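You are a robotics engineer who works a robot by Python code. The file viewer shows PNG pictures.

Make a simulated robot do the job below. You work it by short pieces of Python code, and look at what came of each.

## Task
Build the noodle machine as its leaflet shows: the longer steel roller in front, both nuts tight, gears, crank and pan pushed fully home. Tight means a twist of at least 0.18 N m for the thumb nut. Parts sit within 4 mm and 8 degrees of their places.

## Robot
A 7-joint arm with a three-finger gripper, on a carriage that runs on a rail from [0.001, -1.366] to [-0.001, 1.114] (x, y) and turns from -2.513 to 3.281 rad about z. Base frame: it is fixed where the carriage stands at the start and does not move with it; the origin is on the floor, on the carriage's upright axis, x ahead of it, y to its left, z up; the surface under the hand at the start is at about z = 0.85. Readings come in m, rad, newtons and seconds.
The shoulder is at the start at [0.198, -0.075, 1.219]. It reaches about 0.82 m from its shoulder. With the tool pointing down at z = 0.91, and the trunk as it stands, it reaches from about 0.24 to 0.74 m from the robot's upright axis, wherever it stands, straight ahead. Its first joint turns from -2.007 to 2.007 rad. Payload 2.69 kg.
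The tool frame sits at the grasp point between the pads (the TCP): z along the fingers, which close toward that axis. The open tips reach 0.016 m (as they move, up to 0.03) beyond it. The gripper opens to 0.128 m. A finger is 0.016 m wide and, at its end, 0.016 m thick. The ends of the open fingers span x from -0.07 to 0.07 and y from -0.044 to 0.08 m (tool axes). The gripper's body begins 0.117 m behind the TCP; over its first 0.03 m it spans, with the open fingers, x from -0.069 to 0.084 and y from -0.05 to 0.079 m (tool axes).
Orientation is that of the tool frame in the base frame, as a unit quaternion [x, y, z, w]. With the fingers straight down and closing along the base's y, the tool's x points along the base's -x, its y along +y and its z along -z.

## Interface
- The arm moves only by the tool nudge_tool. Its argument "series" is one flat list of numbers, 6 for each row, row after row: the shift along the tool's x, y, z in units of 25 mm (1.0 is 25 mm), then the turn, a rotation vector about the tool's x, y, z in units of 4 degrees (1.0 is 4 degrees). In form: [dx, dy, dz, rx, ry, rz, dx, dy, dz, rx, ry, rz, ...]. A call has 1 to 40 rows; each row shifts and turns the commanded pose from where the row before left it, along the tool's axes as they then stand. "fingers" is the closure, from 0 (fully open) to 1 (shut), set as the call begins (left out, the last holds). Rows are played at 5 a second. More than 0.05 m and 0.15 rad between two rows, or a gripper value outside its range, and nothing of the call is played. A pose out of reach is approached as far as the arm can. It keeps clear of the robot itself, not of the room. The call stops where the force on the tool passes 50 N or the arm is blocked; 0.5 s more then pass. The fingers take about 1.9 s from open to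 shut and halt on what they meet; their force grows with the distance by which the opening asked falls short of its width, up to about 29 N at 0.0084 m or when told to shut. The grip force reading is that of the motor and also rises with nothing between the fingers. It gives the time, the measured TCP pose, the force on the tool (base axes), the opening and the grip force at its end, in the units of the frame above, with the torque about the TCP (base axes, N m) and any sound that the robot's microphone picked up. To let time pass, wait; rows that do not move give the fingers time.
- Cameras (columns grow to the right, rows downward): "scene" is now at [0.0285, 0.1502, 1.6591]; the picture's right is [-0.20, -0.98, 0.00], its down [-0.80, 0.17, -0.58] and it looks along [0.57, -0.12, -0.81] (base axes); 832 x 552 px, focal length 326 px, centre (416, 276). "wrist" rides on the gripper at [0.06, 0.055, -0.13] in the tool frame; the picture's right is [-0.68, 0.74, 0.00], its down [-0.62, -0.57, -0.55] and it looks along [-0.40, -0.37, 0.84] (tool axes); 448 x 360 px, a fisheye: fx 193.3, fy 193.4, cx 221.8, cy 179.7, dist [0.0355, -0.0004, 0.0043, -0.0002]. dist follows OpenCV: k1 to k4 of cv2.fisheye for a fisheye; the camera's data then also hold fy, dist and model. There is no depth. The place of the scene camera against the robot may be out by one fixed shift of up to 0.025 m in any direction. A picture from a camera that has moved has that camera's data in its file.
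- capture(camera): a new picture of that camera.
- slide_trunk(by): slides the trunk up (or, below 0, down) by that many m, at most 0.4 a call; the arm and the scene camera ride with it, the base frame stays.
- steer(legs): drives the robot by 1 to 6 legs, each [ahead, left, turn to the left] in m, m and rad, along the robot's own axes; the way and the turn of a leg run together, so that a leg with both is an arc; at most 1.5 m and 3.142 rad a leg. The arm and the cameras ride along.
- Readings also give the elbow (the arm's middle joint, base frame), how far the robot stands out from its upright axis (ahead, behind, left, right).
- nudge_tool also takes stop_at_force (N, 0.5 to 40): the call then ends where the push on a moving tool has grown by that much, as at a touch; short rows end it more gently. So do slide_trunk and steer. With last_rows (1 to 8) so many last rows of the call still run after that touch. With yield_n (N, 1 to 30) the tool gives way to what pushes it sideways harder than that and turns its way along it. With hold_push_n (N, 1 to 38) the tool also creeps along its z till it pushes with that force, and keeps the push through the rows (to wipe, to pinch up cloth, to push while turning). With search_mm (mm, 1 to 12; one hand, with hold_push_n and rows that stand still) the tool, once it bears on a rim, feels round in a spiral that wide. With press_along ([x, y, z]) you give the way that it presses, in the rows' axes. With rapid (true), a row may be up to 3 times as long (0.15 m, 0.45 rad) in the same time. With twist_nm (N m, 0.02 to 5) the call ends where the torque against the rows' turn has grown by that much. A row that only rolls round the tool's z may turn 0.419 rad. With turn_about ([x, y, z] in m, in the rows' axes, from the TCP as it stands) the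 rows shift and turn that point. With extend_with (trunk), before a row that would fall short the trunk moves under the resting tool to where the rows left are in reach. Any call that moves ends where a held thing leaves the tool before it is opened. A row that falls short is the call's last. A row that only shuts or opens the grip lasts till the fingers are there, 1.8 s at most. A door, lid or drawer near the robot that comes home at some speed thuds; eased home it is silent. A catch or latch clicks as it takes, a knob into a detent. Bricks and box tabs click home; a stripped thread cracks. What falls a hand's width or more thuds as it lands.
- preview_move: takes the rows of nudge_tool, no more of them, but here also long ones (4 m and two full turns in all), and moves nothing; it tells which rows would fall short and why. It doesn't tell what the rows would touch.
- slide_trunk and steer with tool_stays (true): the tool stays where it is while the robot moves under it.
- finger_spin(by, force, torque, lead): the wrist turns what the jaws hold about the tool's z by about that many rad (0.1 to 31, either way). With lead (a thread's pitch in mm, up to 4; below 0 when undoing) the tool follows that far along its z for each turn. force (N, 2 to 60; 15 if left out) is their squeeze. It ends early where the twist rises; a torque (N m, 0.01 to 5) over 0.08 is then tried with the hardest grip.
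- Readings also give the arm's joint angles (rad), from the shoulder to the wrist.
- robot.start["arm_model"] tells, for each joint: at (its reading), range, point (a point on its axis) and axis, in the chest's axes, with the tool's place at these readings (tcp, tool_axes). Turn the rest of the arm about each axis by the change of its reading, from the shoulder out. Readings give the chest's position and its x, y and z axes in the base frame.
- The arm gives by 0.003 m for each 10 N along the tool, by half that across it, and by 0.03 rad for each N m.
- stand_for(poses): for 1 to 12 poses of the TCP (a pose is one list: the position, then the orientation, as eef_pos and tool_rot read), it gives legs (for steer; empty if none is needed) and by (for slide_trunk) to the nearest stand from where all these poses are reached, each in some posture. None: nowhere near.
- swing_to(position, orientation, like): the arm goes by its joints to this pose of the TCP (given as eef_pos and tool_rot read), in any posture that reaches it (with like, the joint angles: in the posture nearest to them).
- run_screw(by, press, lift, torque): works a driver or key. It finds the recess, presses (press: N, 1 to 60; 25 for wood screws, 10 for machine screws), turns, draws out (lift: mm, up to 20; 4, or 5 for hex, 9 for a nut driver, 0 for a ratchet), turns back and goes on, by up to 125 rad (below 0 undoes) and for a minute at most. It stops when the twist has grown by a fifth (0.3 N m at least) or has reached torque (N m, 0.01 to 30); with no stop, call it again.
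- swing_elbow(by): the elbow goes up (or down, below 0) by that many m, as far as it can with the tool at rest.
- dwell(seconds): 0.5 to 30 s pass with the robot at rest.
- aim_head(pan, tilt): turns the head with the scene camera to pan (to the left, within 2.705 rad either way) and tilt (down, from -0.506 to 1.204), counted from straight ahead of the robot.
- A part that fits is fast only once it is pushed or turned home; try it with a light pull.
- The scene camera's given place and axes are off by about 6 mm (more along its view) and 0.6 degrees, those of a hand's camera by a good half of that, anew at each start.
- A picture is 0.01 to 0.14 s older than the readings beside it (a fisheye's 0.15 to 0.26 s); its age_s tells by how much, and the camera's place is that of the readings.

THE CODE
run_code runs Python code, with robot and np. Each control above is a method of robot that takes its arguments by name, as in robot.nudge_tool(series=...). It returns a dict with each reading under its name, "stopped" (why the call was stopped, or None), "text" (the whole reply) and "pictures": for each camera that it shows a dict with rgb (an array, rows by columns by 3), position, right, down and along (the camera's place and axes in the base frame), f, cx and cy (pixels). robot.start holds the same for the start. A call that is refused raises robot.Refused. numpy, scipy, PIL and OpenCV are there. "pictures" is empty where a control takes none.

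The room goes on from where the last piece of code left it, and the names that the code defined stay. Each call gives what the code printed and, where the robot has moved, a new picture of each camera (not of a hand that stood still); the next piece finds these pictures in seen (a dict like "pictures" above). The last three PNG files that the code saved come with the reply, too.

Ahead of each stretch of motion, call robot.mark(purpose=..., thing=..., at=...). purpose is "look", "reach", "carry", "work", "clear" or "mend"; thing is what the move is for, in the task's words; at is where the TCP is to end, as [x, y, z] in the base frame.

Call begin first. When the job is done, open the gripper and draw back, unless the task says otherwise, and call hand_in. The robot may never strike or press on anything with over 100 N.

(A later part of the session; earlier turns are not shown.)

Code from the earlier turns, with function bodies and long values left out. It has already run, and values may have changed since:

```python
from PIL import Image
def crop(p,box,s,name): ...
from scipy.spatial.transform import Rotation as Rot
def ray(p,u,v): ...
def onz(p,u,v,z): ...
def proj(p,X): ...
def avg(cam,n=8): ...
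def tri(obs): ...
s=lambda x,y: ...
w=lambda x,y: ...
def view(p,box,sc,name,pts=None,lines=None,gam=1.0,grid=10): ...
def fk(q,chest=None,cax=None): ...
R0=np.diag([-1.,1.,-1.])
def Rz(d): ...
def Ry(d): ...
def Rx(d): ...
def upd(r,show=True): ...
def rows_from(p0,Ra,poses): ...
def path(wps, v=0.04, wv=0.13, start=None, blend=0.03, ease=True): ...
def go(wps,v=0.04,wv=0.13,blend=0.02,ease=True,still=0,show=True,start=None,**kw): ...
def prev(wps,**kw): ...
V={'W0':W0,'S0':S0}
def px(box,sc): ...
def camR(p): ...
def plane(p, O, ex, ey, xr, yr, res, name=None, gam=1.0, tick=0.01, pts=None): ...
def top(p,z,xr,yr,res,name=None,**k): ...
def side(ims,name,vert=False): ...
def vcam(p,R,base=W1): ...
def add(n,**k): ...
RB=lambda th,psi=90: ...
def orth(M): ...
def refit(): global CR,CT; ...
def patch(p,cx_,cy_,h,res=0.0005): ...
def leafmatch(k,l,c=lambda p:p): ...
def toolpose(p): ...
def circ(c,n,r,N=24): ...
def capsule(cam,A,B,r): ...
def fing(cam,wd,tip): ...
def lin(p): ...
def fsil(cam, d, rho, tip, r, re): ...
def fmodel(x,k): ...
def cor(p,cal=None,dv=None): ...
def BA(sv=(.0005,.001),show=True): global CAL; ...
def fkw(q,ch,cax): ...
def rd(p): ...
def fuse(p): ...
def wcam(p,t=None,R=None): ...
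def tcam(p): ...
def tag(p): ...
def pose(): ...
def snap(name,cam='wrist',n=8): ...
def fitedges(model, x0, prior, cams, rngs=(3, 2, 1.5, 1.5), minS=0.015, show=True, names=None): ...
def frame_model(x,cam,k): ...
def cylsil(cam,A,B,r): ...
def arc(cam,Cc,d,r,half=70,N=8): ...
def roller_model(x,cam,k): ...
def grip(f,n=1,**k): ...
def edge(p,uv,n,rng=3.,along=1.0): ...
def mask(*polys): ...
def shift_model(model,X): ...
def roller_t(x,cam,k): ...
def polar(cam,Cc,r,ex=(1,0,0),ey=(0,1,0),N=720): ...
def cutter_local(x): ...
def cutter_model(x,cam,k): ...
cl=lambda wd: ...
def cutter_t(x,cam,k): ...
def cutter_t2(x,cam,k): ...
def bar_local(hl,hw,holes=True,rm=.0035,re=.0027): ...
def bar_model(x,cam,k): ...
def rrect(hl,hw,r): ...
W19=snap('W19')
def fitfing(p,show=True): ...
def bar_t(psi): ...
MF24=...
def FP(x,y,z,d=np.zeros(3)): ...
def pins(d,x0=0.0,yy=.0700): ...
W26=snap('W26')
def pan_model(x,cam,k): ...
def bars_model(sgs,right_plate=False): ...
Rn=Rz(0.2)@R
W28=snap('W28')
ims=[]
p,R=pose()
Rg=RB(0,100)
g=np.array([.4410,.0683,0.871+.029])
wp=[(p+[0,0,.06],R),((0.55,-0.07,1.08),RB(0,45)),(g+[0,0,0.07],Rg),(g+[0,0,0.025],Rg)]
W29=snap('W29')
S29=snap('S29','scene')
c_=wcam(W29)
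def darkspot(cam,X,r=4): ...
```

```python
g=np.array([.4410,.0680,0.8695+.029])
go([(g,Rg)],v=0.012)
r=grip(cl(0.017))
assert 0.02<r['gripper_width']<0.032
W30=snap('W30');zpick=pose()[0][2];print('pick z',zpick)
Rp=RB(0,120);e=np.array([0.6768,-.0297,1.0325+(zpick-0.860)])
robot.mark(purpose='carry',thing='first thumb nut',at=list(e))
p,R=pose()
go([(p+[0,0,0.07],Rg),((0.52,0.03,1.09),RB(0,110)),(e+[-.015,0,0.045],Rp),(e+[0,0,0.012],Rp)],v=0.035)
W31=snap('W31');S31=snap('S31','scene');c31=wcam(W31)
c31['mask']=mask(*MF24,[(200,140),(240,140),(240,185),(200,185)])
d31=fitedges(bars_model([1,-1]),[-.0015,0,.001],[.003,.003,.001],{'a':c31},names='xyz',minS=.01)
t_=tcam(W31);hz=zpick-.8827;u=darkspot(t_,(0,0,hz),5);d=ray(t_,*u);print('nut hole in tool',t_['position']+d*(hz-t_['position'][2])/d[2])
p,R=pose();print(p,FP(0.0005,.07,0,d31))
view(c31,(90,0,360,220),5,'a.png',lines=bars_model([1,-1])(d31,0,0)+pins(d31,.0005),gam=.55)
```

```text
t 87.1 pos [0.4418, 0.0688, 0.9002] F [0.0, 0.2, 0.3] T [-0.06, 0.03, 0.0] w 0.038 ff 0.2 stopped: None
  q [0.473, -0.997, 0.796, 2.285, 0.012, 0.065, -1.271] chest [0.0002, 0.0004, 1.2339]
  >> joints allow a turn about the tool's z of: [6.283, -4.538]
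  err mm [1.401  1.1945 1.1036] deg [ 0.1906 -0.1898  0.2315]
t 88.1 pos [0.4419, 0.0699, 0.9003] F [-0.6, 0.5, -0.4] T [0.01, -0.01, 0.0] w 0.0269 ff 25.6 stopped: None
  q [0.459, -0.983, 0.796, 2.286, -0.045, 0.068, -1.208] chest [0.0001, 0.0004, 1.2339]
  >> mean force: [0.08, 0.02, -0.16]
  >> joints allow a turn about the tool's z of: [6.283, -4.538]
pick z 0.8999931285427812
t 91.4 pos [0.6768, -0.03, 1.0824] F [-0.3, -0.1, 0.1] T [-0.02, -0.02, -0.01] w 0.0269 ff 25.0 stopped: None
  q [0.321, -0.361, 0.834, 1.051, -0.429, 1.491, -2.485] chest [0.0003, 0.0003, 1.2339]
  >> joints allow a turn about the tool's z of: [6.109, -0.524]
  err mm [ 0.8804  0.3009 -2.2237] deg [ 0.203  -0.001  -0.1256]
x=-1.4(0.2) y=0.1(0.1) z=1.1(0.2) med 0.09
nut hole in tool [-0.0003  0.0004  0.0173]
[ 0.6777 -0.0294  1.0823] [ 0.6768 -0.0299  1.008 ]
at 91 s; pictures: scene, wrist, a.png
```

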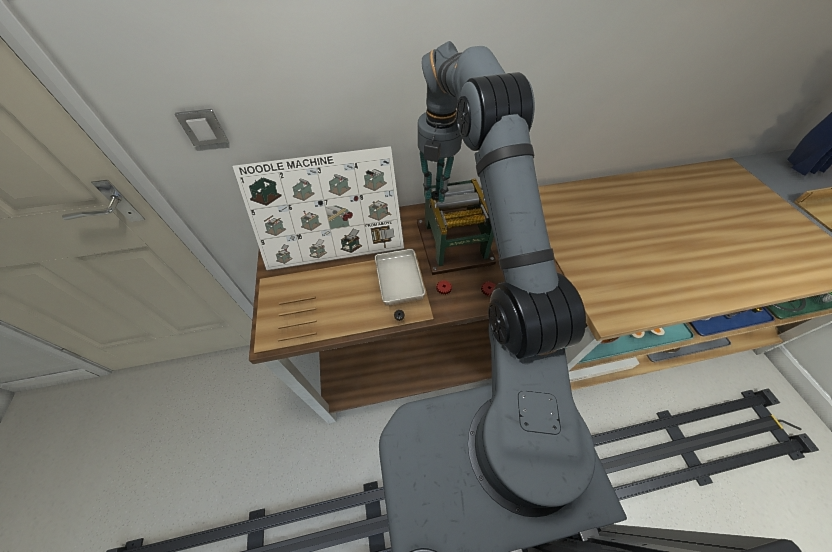

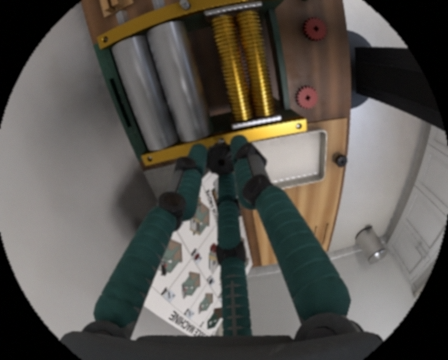

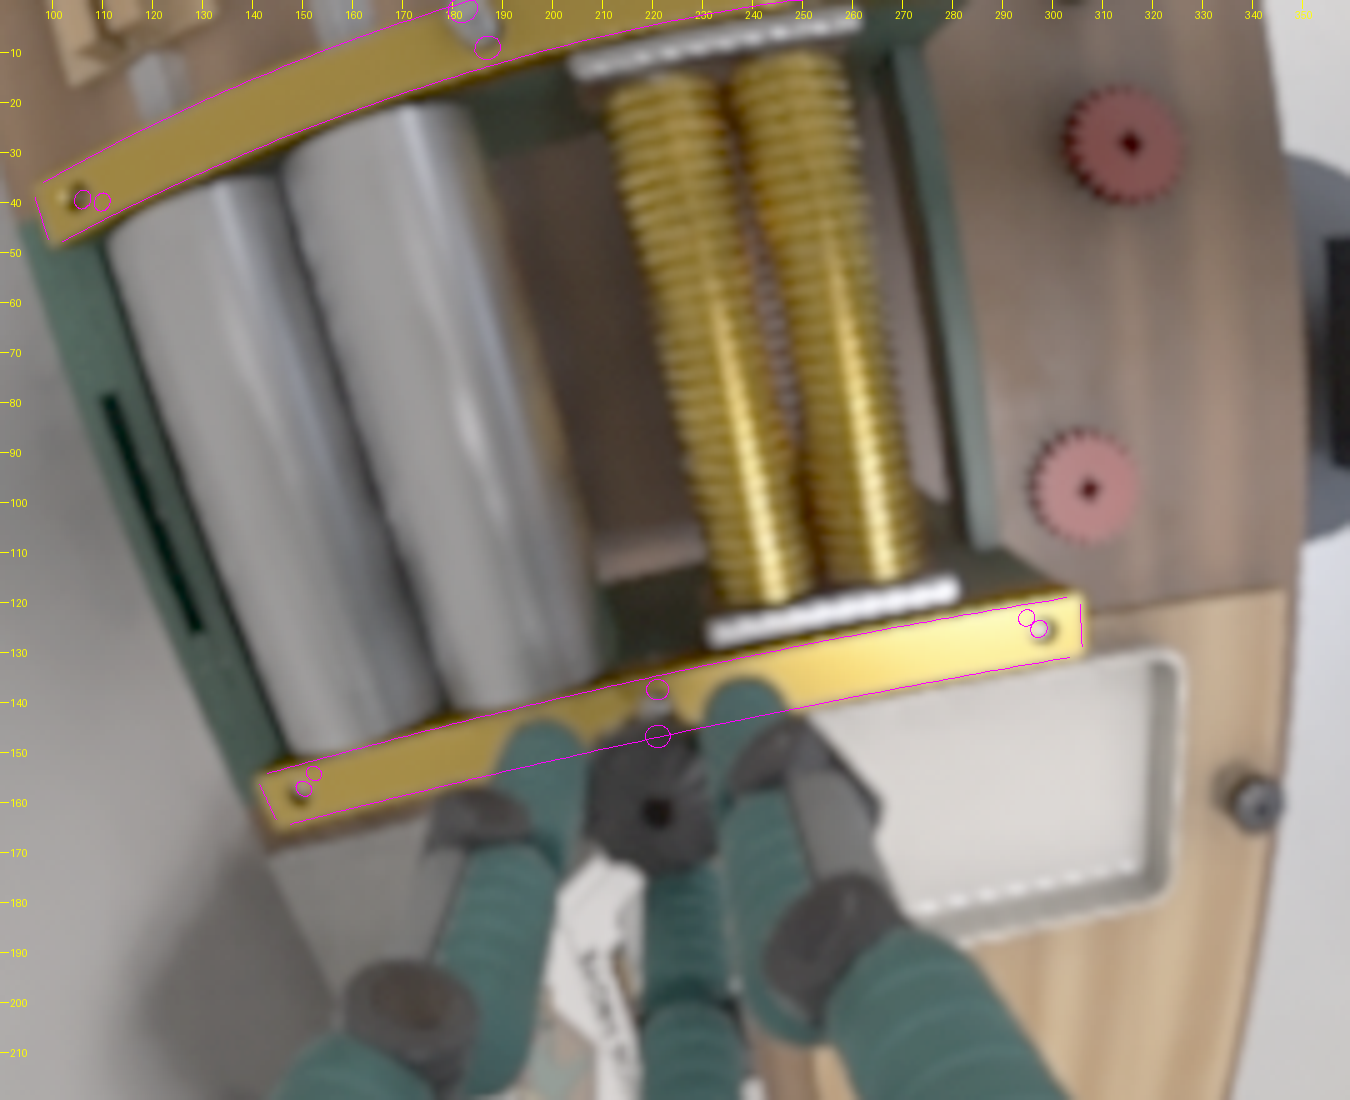

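```python
p,R=pose()
go([(p+[-.0007,-.0004,-.004],Rp),(p+[-.0007,-.0004,-.020],Rp)],v=0.0025,blend=.001,ease=False,stop_at_force=3)
print('moved',(pose()[0]-p)*1e3,pose()[0])
def nutcheck(name,sg,save='a.png'):
    W=snap(name);c=wcam(W);c['mask']=mask(*MF24,[(200,140),(240,140),(240,185),(200,185)])
    d=fitedges(bars_model([1,-1]),[-.0014,0,.001],[.003,.003,.002],{'a':c},names='xyz',minS=.01)
    t_=tcam(W);u=darkspot(t_,(0,0,hz),5);dd=ray(t_,*u);s_=-(t_['position'][:2]@dd[:2])/(dd[:2]@dd[:2]);h=t_['position']+dd*s_
    p,R=pose();print('nut hole in tool',h,'tcp rel. to stud foot on bar',(p-FP(0.0005,sg*.07,.0103,d))*1e3)
    if save: view(c,(150,90,300,220),7,save,lines=bars_model([1,-1])(d,0,0),gam=.55)
nutcheck('W32',1)
```

```text
t 93.0 pos [0.6758, -0.0306, 1.0754] F [-0.2, -0.1, 0.5] T [0.01, 0.01, 0.0] w 0.0269 ff 25.2 stopped: stopped in row 6: the force on the tool changed by as much as was asked; the commanded pose now lies on the row's line, as far along as the tool got
  q [0.328, -0.374, 0.838, 1.079, -0.421, 1.454, -2.47] chest [-0.0001, 0.0004, 1.2339]
  >> joints allow a turn about the tool's z of: [5.76, -0.524]
  >> stopped in row 6: the force on the tool changed by as much as was asked; the commanded pose now lies on the row's line, as far along as the tool got
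  err mm [-1.1922  0.0566 12.4736] deg [-0.1621  0.0749  0.2147]
moved [-1.8922 -0.3434 -7.5264] [ 0.6758 -0.0297  1.0747]
x=-1.8(0.2) y=0.1(0.1) z=1.8(0.3) med 0.06
nut hole in tool [-0.0004  0.0004  0.0172] tcp rel. to stud foot on bar [-0.6597  0.1839 55.8318]
at 93 s; pictures: scene, wrist, a.png
```

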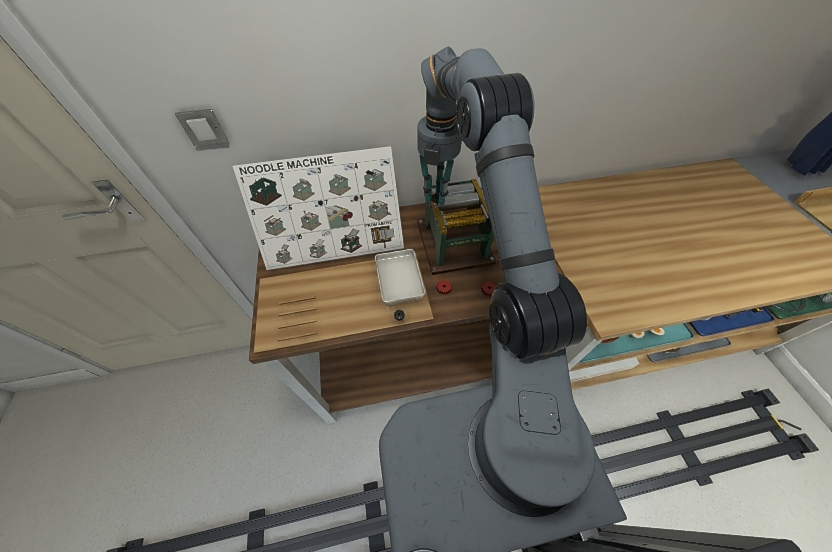

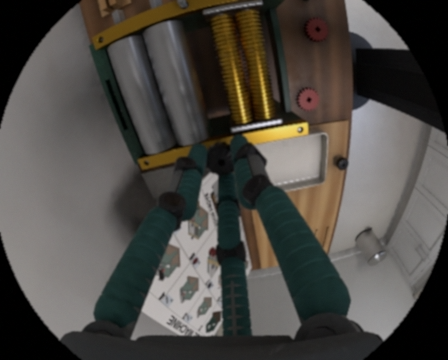

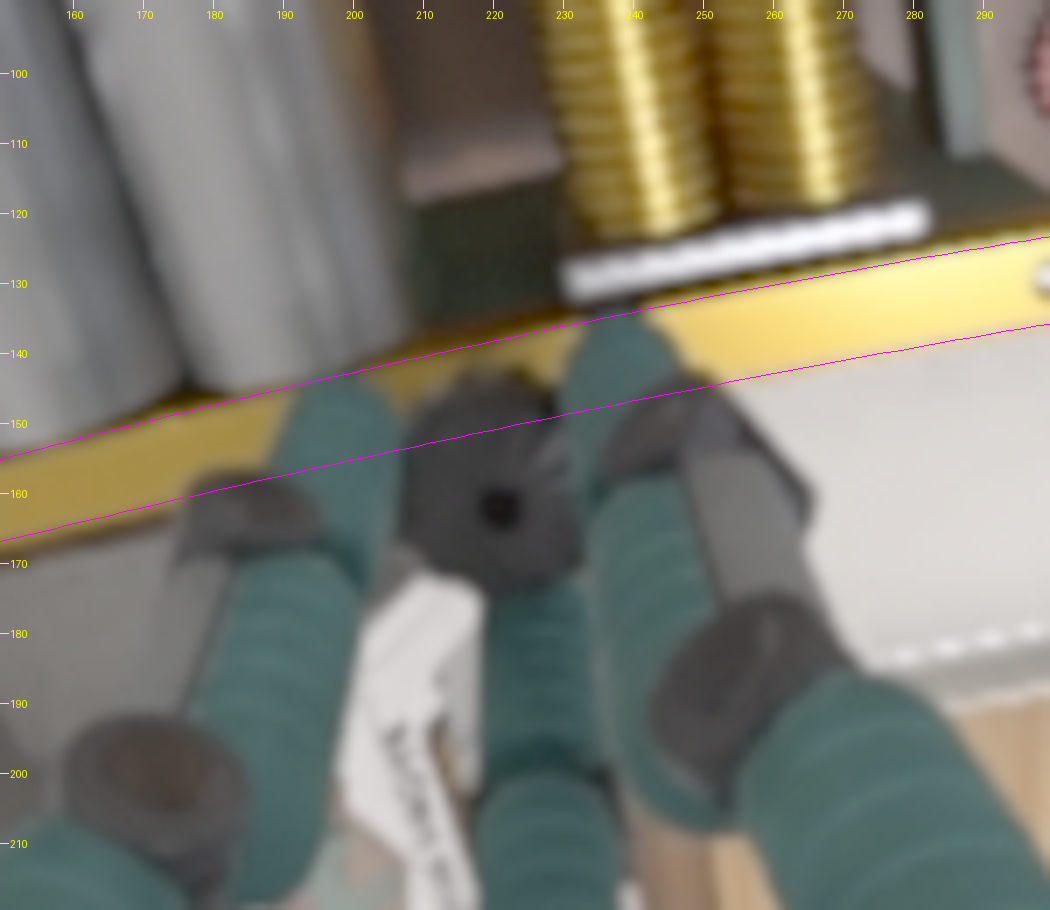

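```python
p,R=pose()
robot.mark(purpose='work',thing='first thumb nut',at=list(p-[0,0,.016]))
ser=list(R.T@np.array([.0005,0,0])/.025)+[0,0,2.]+[0,0,0,0,0,5.7]*13
upd(robot.nudge_tool(series=[float(x) for x in ser],hold_push_n=4,twist_nm=0.2))
print('moved',(pose()[0]-p)*1e3,pose()[0])
nutcheck('W33',1)
```

```text
t 96.4 pos [0.6772, -0.0299, 1.064] F [1.5, 0.3, 2.9] T [0.02, 0.02, 0.02] w 0.0269 ff 24.9 stopped: None
  q [-0.236, 0.379, 0.853, 1.093, -0.405, 1.415, 2.672] chest [0.0001, 0.0005, 1.2339]
  >> joints allow a turn about the tool's z of: [0.524, -5.76]
moved [  1.4138   0.369  -10.5801] [ 0.6772 -0.0294  1.0642]
x=-1.0(0.3) y=0.6(0.2) z=0.6(0.5) med 0.0
nut hole in tool [-0.0008  0.0009  0.0174] tcp rel. to stud foot on bar [-0.02    0.0621 46.4807]
at 96 s; pictures: scene, wrist, a.png
```

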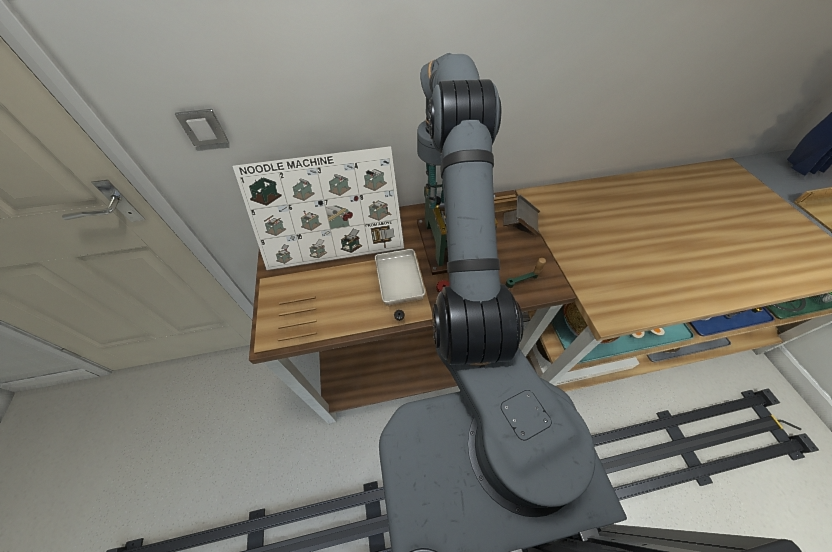

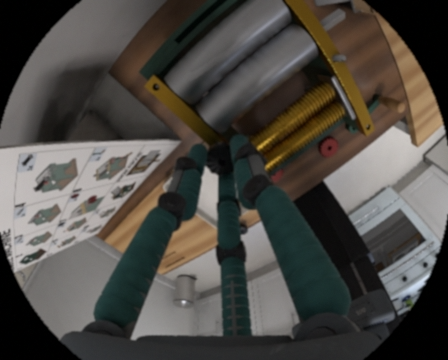

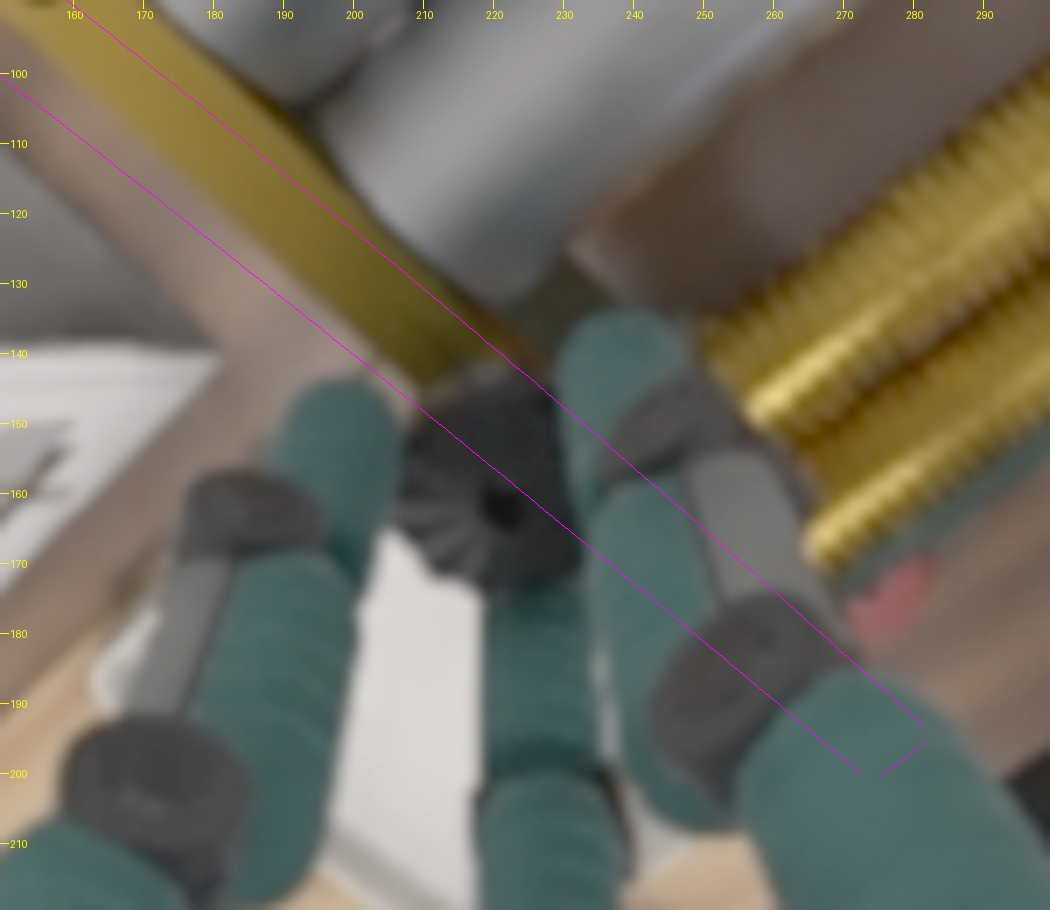

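```python
p,R=pose()
upd(robot.finger_spin(by=14,force=15,torque=0.27,lead=1.5))
print('moved',(pose()[0]-p)*1e3,pose()[0])
nutcheck('W34',1)
```

```text
t 131.3 pos [0.6779, -0.0302, 1.0618] F [0.1, 0.5, -0.7] T [0.02, -0.02, 0.0] w 0.0404 ff 0.0 stopped: None
  q [-0.049, 0.127, 0.845, 1.122, -0.41, 1.408, 1.035] chest [0.0002, 0.0004, 1.2339]
  >> mean force: [0.07, -0.13, 0.06]
  >> fingers rolled: 13.998
  >> strokes: 6
moved [ 0.2585 -0.8447 -2.686 ] [ 0.6775 -0.0302  1.0615]
x=1.0(0.3) y=-0.6(0.2) z=1.5(0.4) med 0.0
nut hole in tool [-0.0005  0.0005  0.0177] tcp rel. to stud foot on bar [-1.8076  0.3933 42.881 ]
at 131 s; pictures: scene, wrist, a.png
```

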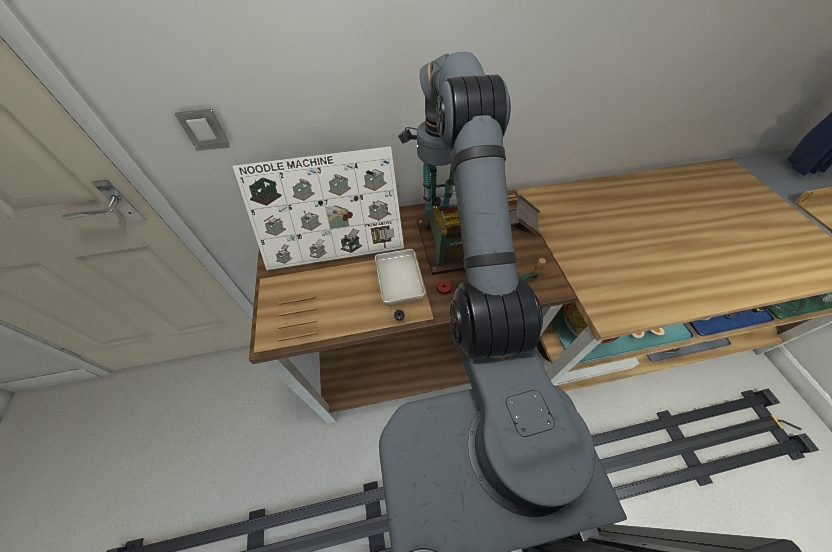

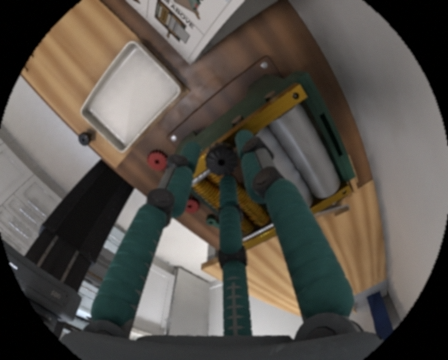

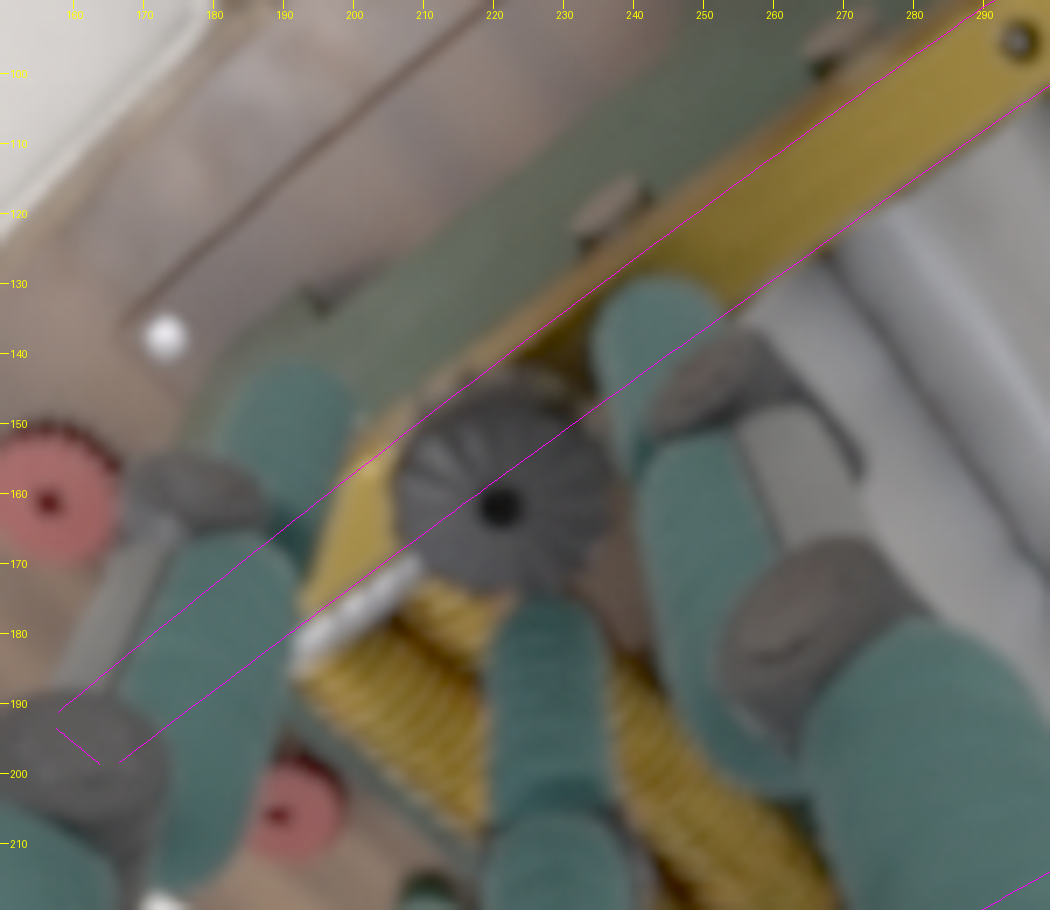

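```python
p,R=pose()
upd(robot.finger_spin(by=22,force=15,torque=0.27,lead=1.5))
print('moved',(pose()[0]-p)*1e3,pose()[0])
nutcheck('W35',1)
```

```text
t 157.4 pos [0.6766, -0.0299, 1.0595] F [-0.1, 0.8, -0.2] T [-0.01, 0.02, 0.01] w 0.0404 ff 0.0 stopped: the twist at the wrist rose to the torque asked for
  q [0.056, -0.016, 0.846, 1.129, -0.412, 1.4, 0.208] chest [0.0001, 0.0004, 1.2339]
  >> mean force: [-0.01, -0.41, 0.05]
  >> fingers rolled: 8.482
  >> strokes: 6
  >> stopped: the twist at the wrist rose to the torque asked for
moved [-0.3061  0.2957 -1.872 ] [ 0.6772 -0.0299  1.0596]
x=-0.8(0.2) y=1.0(0.2) z=2.8(0.3) med 0.0
nut hole in tool [-0.0001  0.0001  0.0155] tcp rel. to stud foot on bar [-0.2785 -0.9112 39.6966]
at 157 s; pictures: scene, wrist, a.png
```

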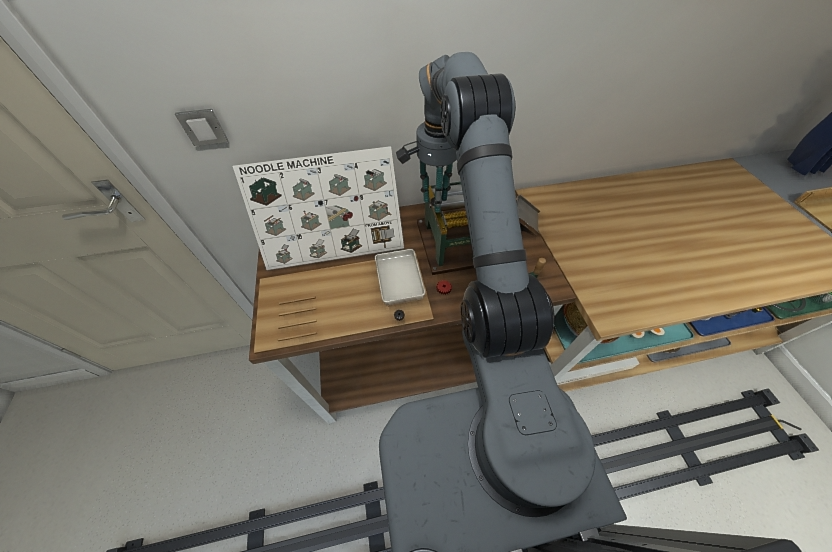

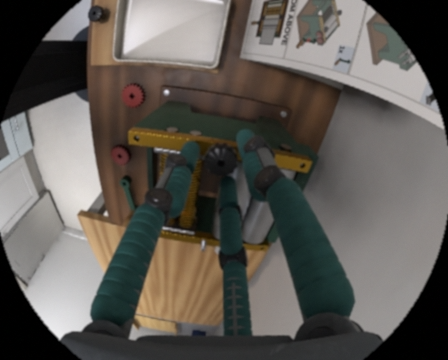

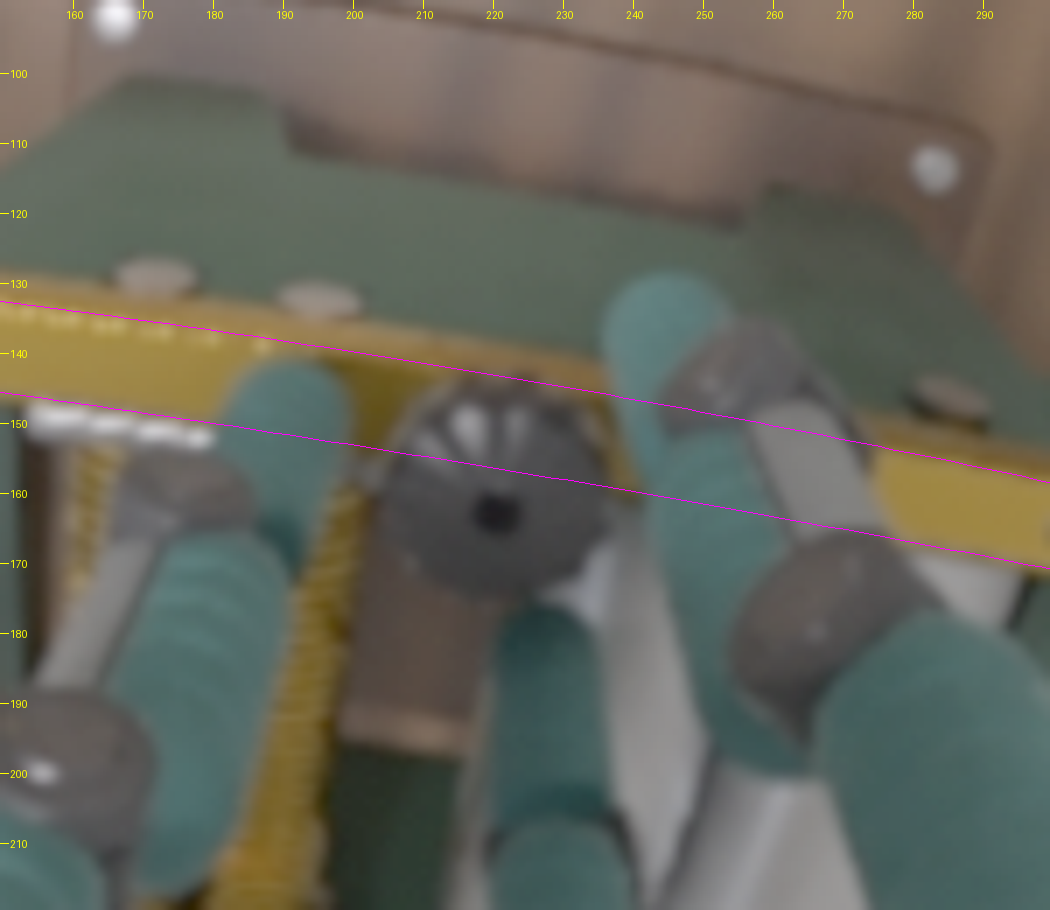

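```python
p,R=pose()
psi=np.degrees(Rot.from_matrix(R@R0.T).as_rotvec()[2]);print(psi)
Rg=RB(0,45);g=np.array([.4415,.1212,0.8995])
wp=[(p+[0,0,.045],R),((0.56,0.05,1.08),RB(0,(psi+45)/2)),(g+[0,0,0.07],Rg),(g+[0,0,0.025],Rg)]
robot.mark(purpose='reach',thing='second thumb nut',at=list(g))
go(wp,v=0.035,blend=.015)
W36=snap('W36');S36=snap('S36','scene');c_=wcam(W36)
N2=onz(c_,*darkspot(c_,(.4415,.1212,.8827),5),.8827);print(N2)
view(c_,(130,60,330,230),5,'a.png',lines=[circ(N2,(0,0,1),.003),circ(N2-[0,0,.003],(0,0,1),.0138)],gam=.55)
view(S36,(410,160,530,280),8,'b.png',gam=.7)
```

```text
-36.78117966477986
t 161.1 pos [0.442, 0.1223, 0.9265] F [0.2, -1.0, 0.9] T [-0.02, 0.0, 0.02] w 0.0404 ff 0.1 stopped: None
  q [-0.026, -0.456, 0.679, 2.409, -0.024, 0.068, -0.309] chest [-0.0, 0.0004, 1.2339]
  >> joints allow a turn about the tool's z of: [3.84, -2.793]
  err mm [0.5543 1.1973 1.2163] deg [-0.1631  0.1647 -0.1826]
[0.4422 0.1208 0.8827]
at 161 s; pictures: scene, wrist, a.png, b.png
```

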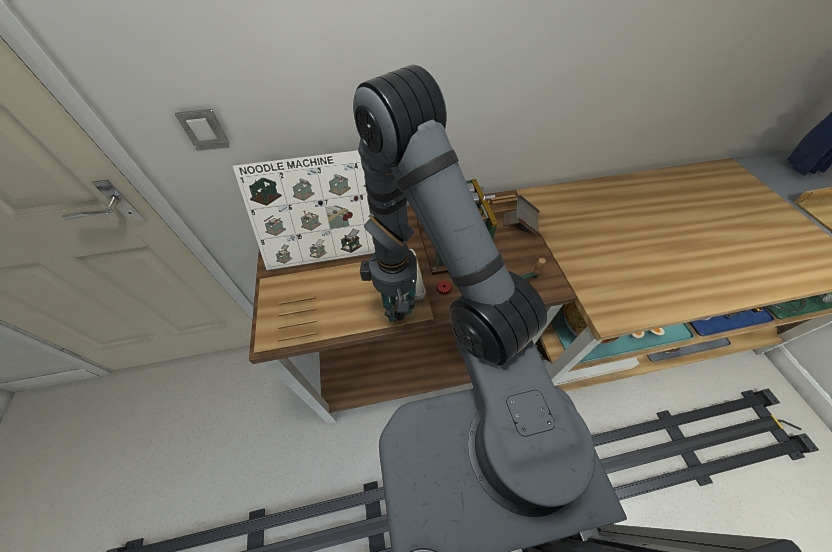

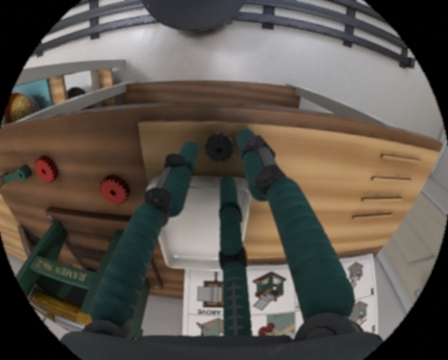

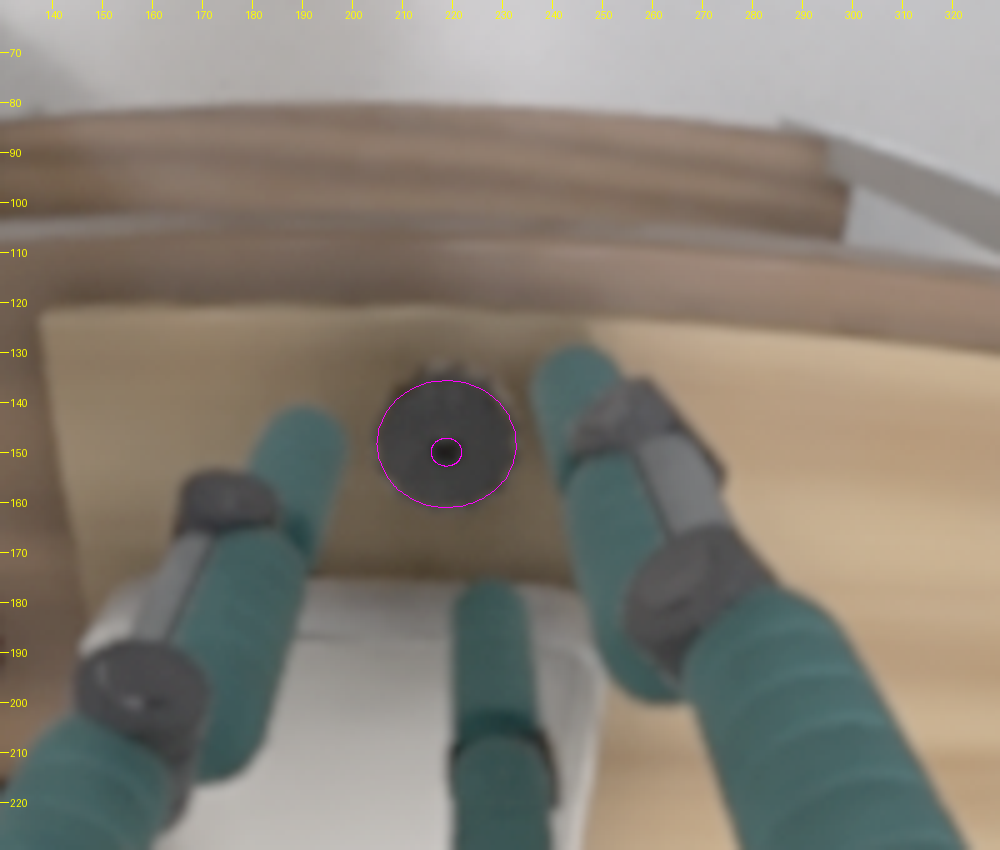

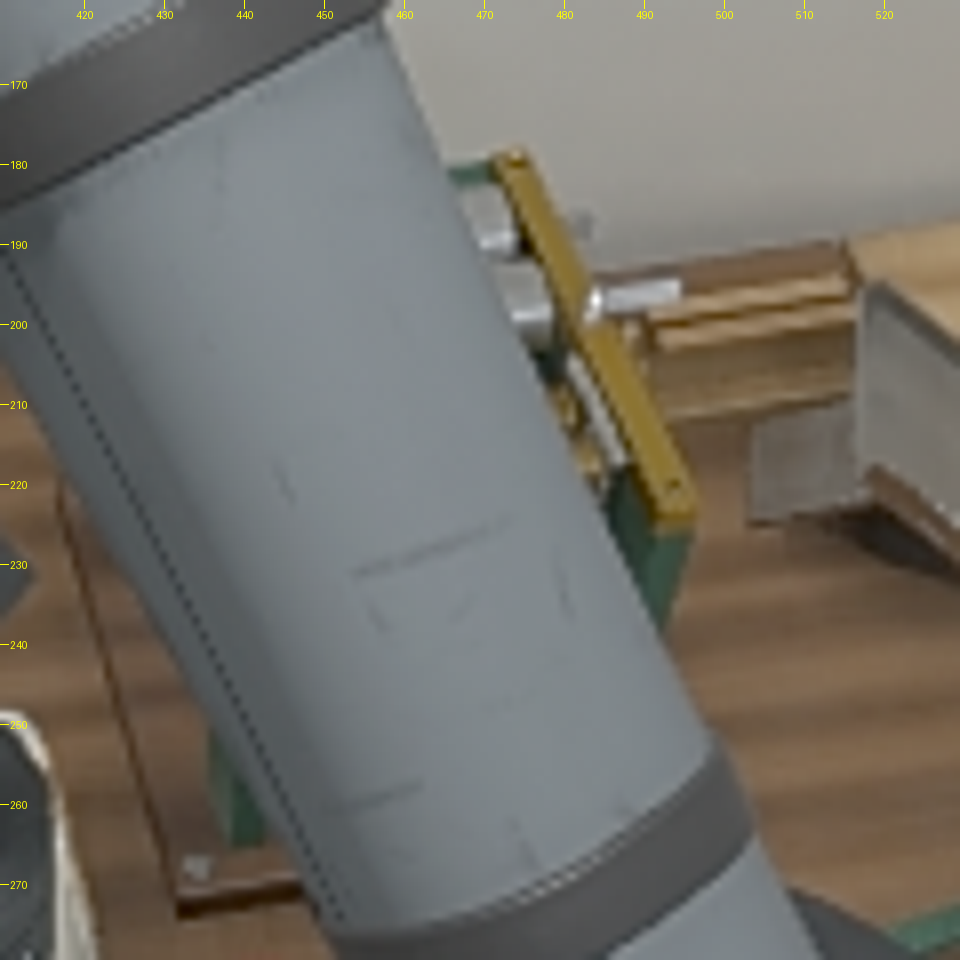

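```python
g=np.array([N2[0],N2[1],0.8992])
go([(g,Rg)],v=0.012)
r=grip(cl(0.017))
assert 0.02<r['gripper_width']<0.032
zpick=pose()[0][2];print('pick z',zpick);hz=zpick-.8827
Rp=RB(0,110);e=np.array([0.6775,-.1698,1.0345+(zpick-0.860)])
robot.mark(purpose='carry',thing='second thumb nut',at=list(e))
p,R=pose()
go([(p+[0,0,0.07],Rg),((0.52,0.0,1.09),RB(0,75)),(e+[-.02,0.01,0.04],Rp),(e+[0,0,0.010],Rp)],v=0.035,still=1)
nutcheck('W37',-1,None)
view(V['W37'],(0,0,448,300),3,'a.png',gam=.6,grid=20)
```

```text
t 162.5 pos [0.4429, 0.1192, 0.897] F [0.0, 0.3, -0.5] T [0.0, -0.02, 0.04] w 0.0404 ff 0.0 stopped: None
  q [0.099, -0.635, 0.778, 2.367, 0.037, -0.012, -0.278] chest [0.0002, -0.0005, 1.2322]
  >> joints allow a turn about the tool's z of: [6.109, -5.585]
  err mm [ 0.7525 -1.3224 -1.3088] deg [ 0.2131 -0.3776 -0.1241]
t 163.5 pos [0.4427, 0.1191, 0.8971] F [-0.8, -0.3, -0.5] T [-0.02, 0.03, 0.01] w 0.0266 ff 25.8 stopped: None
  q [0.099, -0.637, 0.777, 2.367, 0.037, -0.014, -0.276] chest [0.0001, -0.0005, 1.2323]
  >> mean force: [0.09, -0.04, 0.04]
  >> joints allow a turn about the tool's z of: [6.109, -5.585]
pick z 0.8981079636518859
t 167.4 pos [0.678, -0.1695, 1.0817] F [-0.1, -0.1, -0.6] T [0.0, 0.0, 0.03] w 0.0266 ff 25.3 stopped: None
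  q [0.428, -0.215, 0.942, 0.853, -0.485, 1.613, -2.621] chest [0.0002, -0.0, 1.2384]
  >> joints allow a turn about the tool's z of: [6.109, -0.349]
  err mm [ 0.8306  0.3769 -1.2259] deg [-0.1556  0.3532  0.4727]
x=-2.4(0.2) y=-0.0(0.2) z=3.8(0.3) med 0.07
nut hole in tool [-0.0003  0.0003  0.0139] tcp rel. to stud foot on bar [ 1.959   0.6305 60.4978]
at 167 s; pictures: scene, wrist, a.png
```

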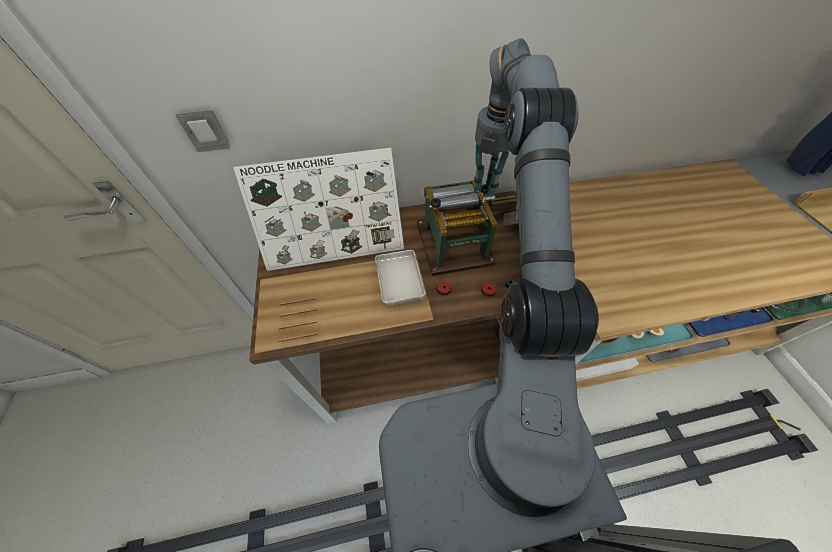

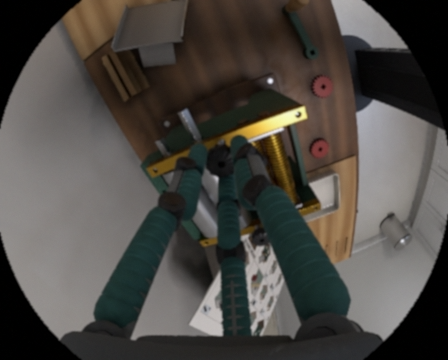

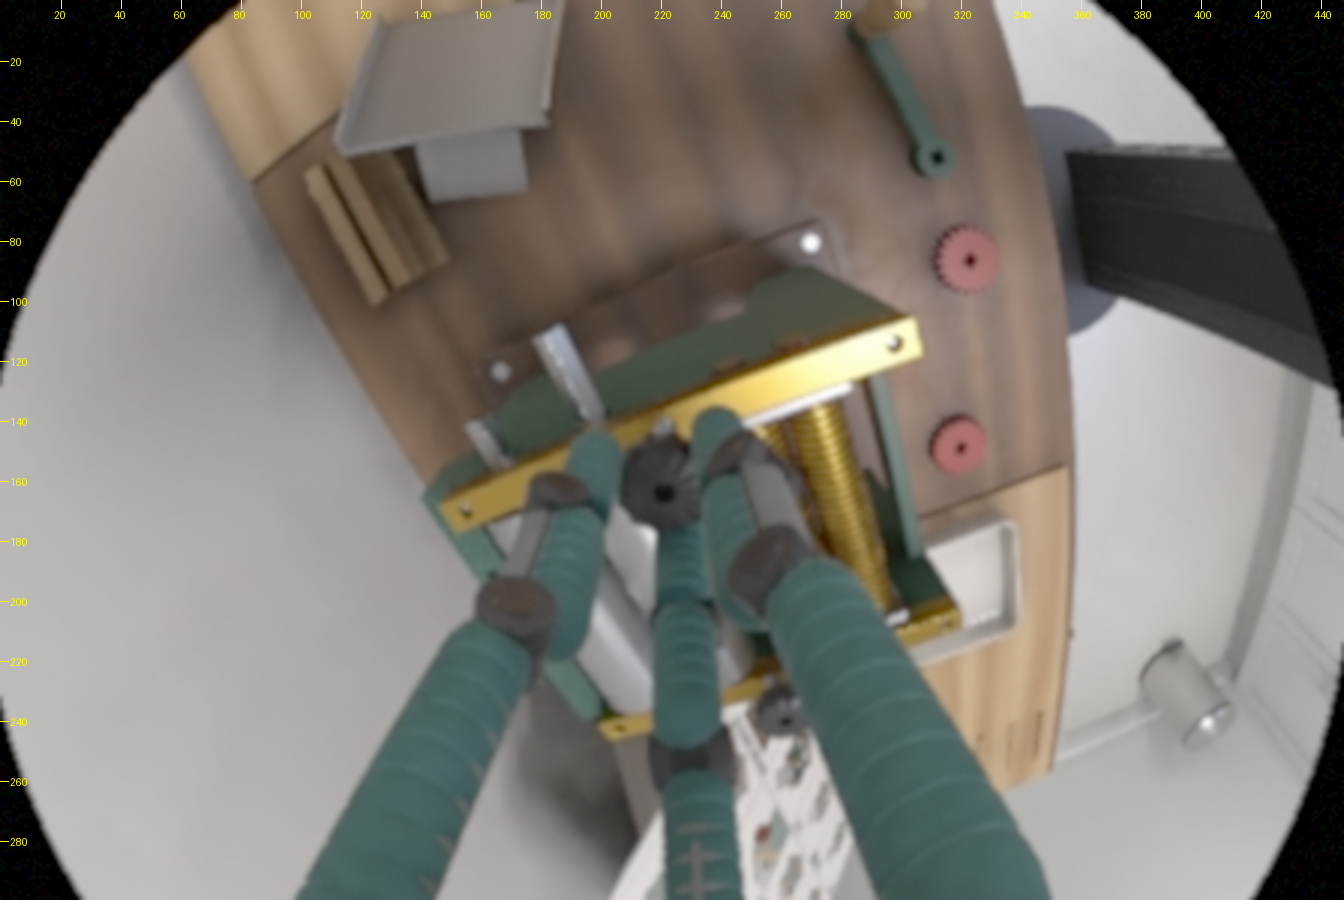

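```python
c_=wcam(V['W37']);p,R=pose()
foot=onz(c_,220.6,142.0,p[2]-.0615);print((p-foot)*1e3)
dx=-np.clip(((p-foot)[:2]+np.array([.00196,.0006]))/2,-.002,.002);print(dx)
go([(p+[*dx,-.003],Rp),(p+[*dx,-.019],Rp)],v=0.0025,blend=.001,ease=False,stop_at_force=3)
print('moved',(pose()[0]-p)*1e3,pose()[0])
nutcheck('W38',-1)
```

```text
[ 0.8419  0.6569 61.5   ]
[-0.0014 -0.0006]
t 169.4 pos [0.6767, -0.1711, 1.0637] F [0.2, -2.7, -0.1] T [-0.03, 0.04, 0.0] w 0.0266 ff 26.0 stopped: None
  q [0.454, -0.241, 0.941, 0.934, -0.431, 1.499, -2.569] chest [0.0, -0.0003, 1.2384]
  >> joints allow a turn about the tool's z of: [5.934, -0.349]
  err mm [ 0.5679 -0.6597  0.9428] deg [ 0.2072 -0.2901 -0.1202]
moved [ -0.8331  -1.2881 -18.0572] [ 0.6775 -0.1707  1.0633]
x=-1.3(0.3) y=0.2(0.2) z=3.6(0.4) med 0.01
nut hole in tool [-0.0003  0.0003  0.0143] tcp rel. to stud foot on bar [ 0.0196 -0.9343 42.5753]
at 169 s; pictures: scene, wrist, a.png
```

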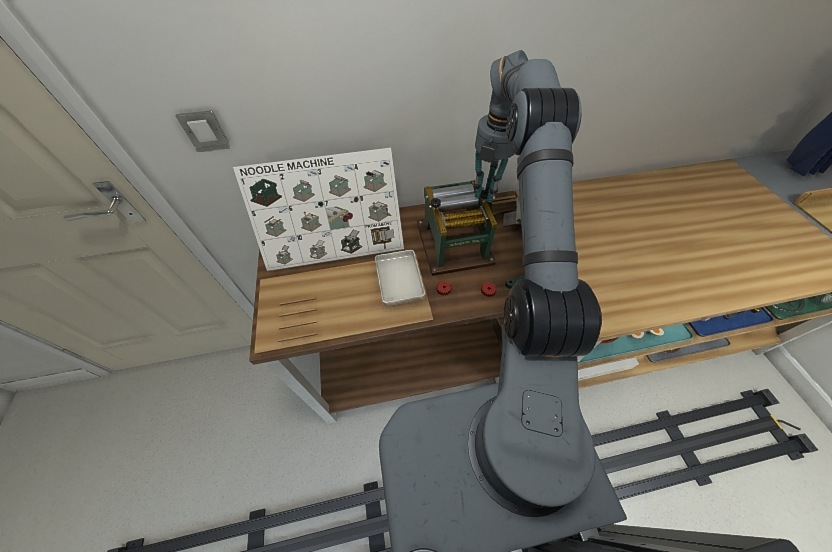

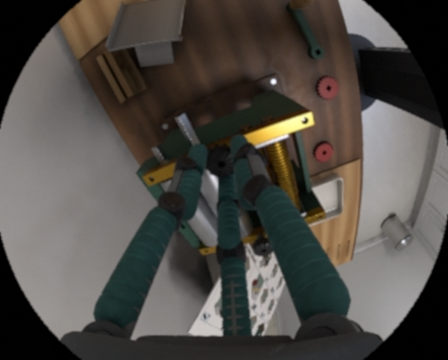

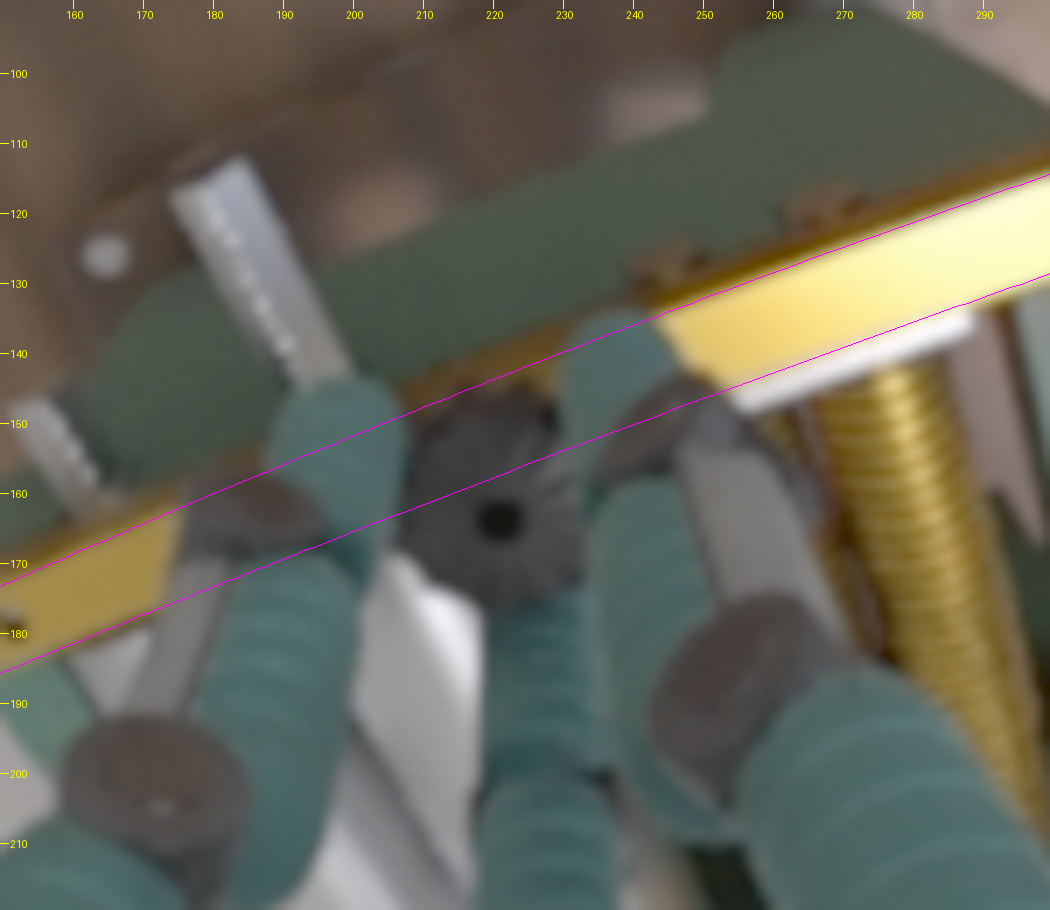

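```python
p,R=pose()
robot.mark(purpose='work',thing='second thumb nut',at=list(p-[0,0,.007]))
ser=list(R.T@np.array([0,-.0003,0])/.025)+[0,0,2.]+[0,0,0,0,0,5.7]*13
r=upd(robot.nudge_tool(series=[float(x) for x in ser],hold_push_n=4,twist_nm=0.2))
print('moved',(pose()[0]-p)*1e3,pose()[0])
if not r['stopped']:
    upd(robot.finger_spin(by=30,force=15,torque=0.27,lead=1.5))
    print('moved',(pose()[0]-p)*1e3,pose()[0])
nutcheck('W39',-1)
```

```text
t 172.8 pos [0.6771, -0.1706, 1.0622] F [0.3, -1.0, 2.4] T [-0.03, -0.01, 0.03] w 0.0266 ff 25.9 stopped: None
  q [-0.129, 0.522, 1.033, 0.745, -0.487, 1.63, 2.522] chest [-0.0001, -0.0002, 1.2384]
  >> joints allow a turn about the tool's z of: [0.524, -5.76]
moved [ 0.3515  0.2807 -1.3192] [ 0.6778 -0.1704  1.062 ]
t 224.3 pos [0.6761, -0.1711, 1.059] F [0.5, -0.3, 0.7] T [0.0, 0.0, -0.02] w 0.0403 ff 0.1 stopped: the twist at the wrist rose to the torque asked for
  q [0.283, -0.016, 0.915, 1.007, -0.407, 1.429, -0.234] chest [0.0002, -0.0, 1.2384]
  >> mean force: [-0.33, -0.45, -0.27]
  >> fingers rolled: 19.967
  >> strokes: 9
  >> stopped: the twist at the wrist rose to the torque asked for
moved [-0.7833  0.037  -4.4568] [ 0.6767 -0.1707  1.0589]
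x=-1.7(0.2) y=1.1(0.1) z=2.8(0.2) med 0.05
nut hole in tool [-0.0005  0.0005  0.0153] tcp rel. to stud foot on bar [-0.391  -1.7686 38.9401]
at 224 s; pictures: scene, wrist, a.png
```

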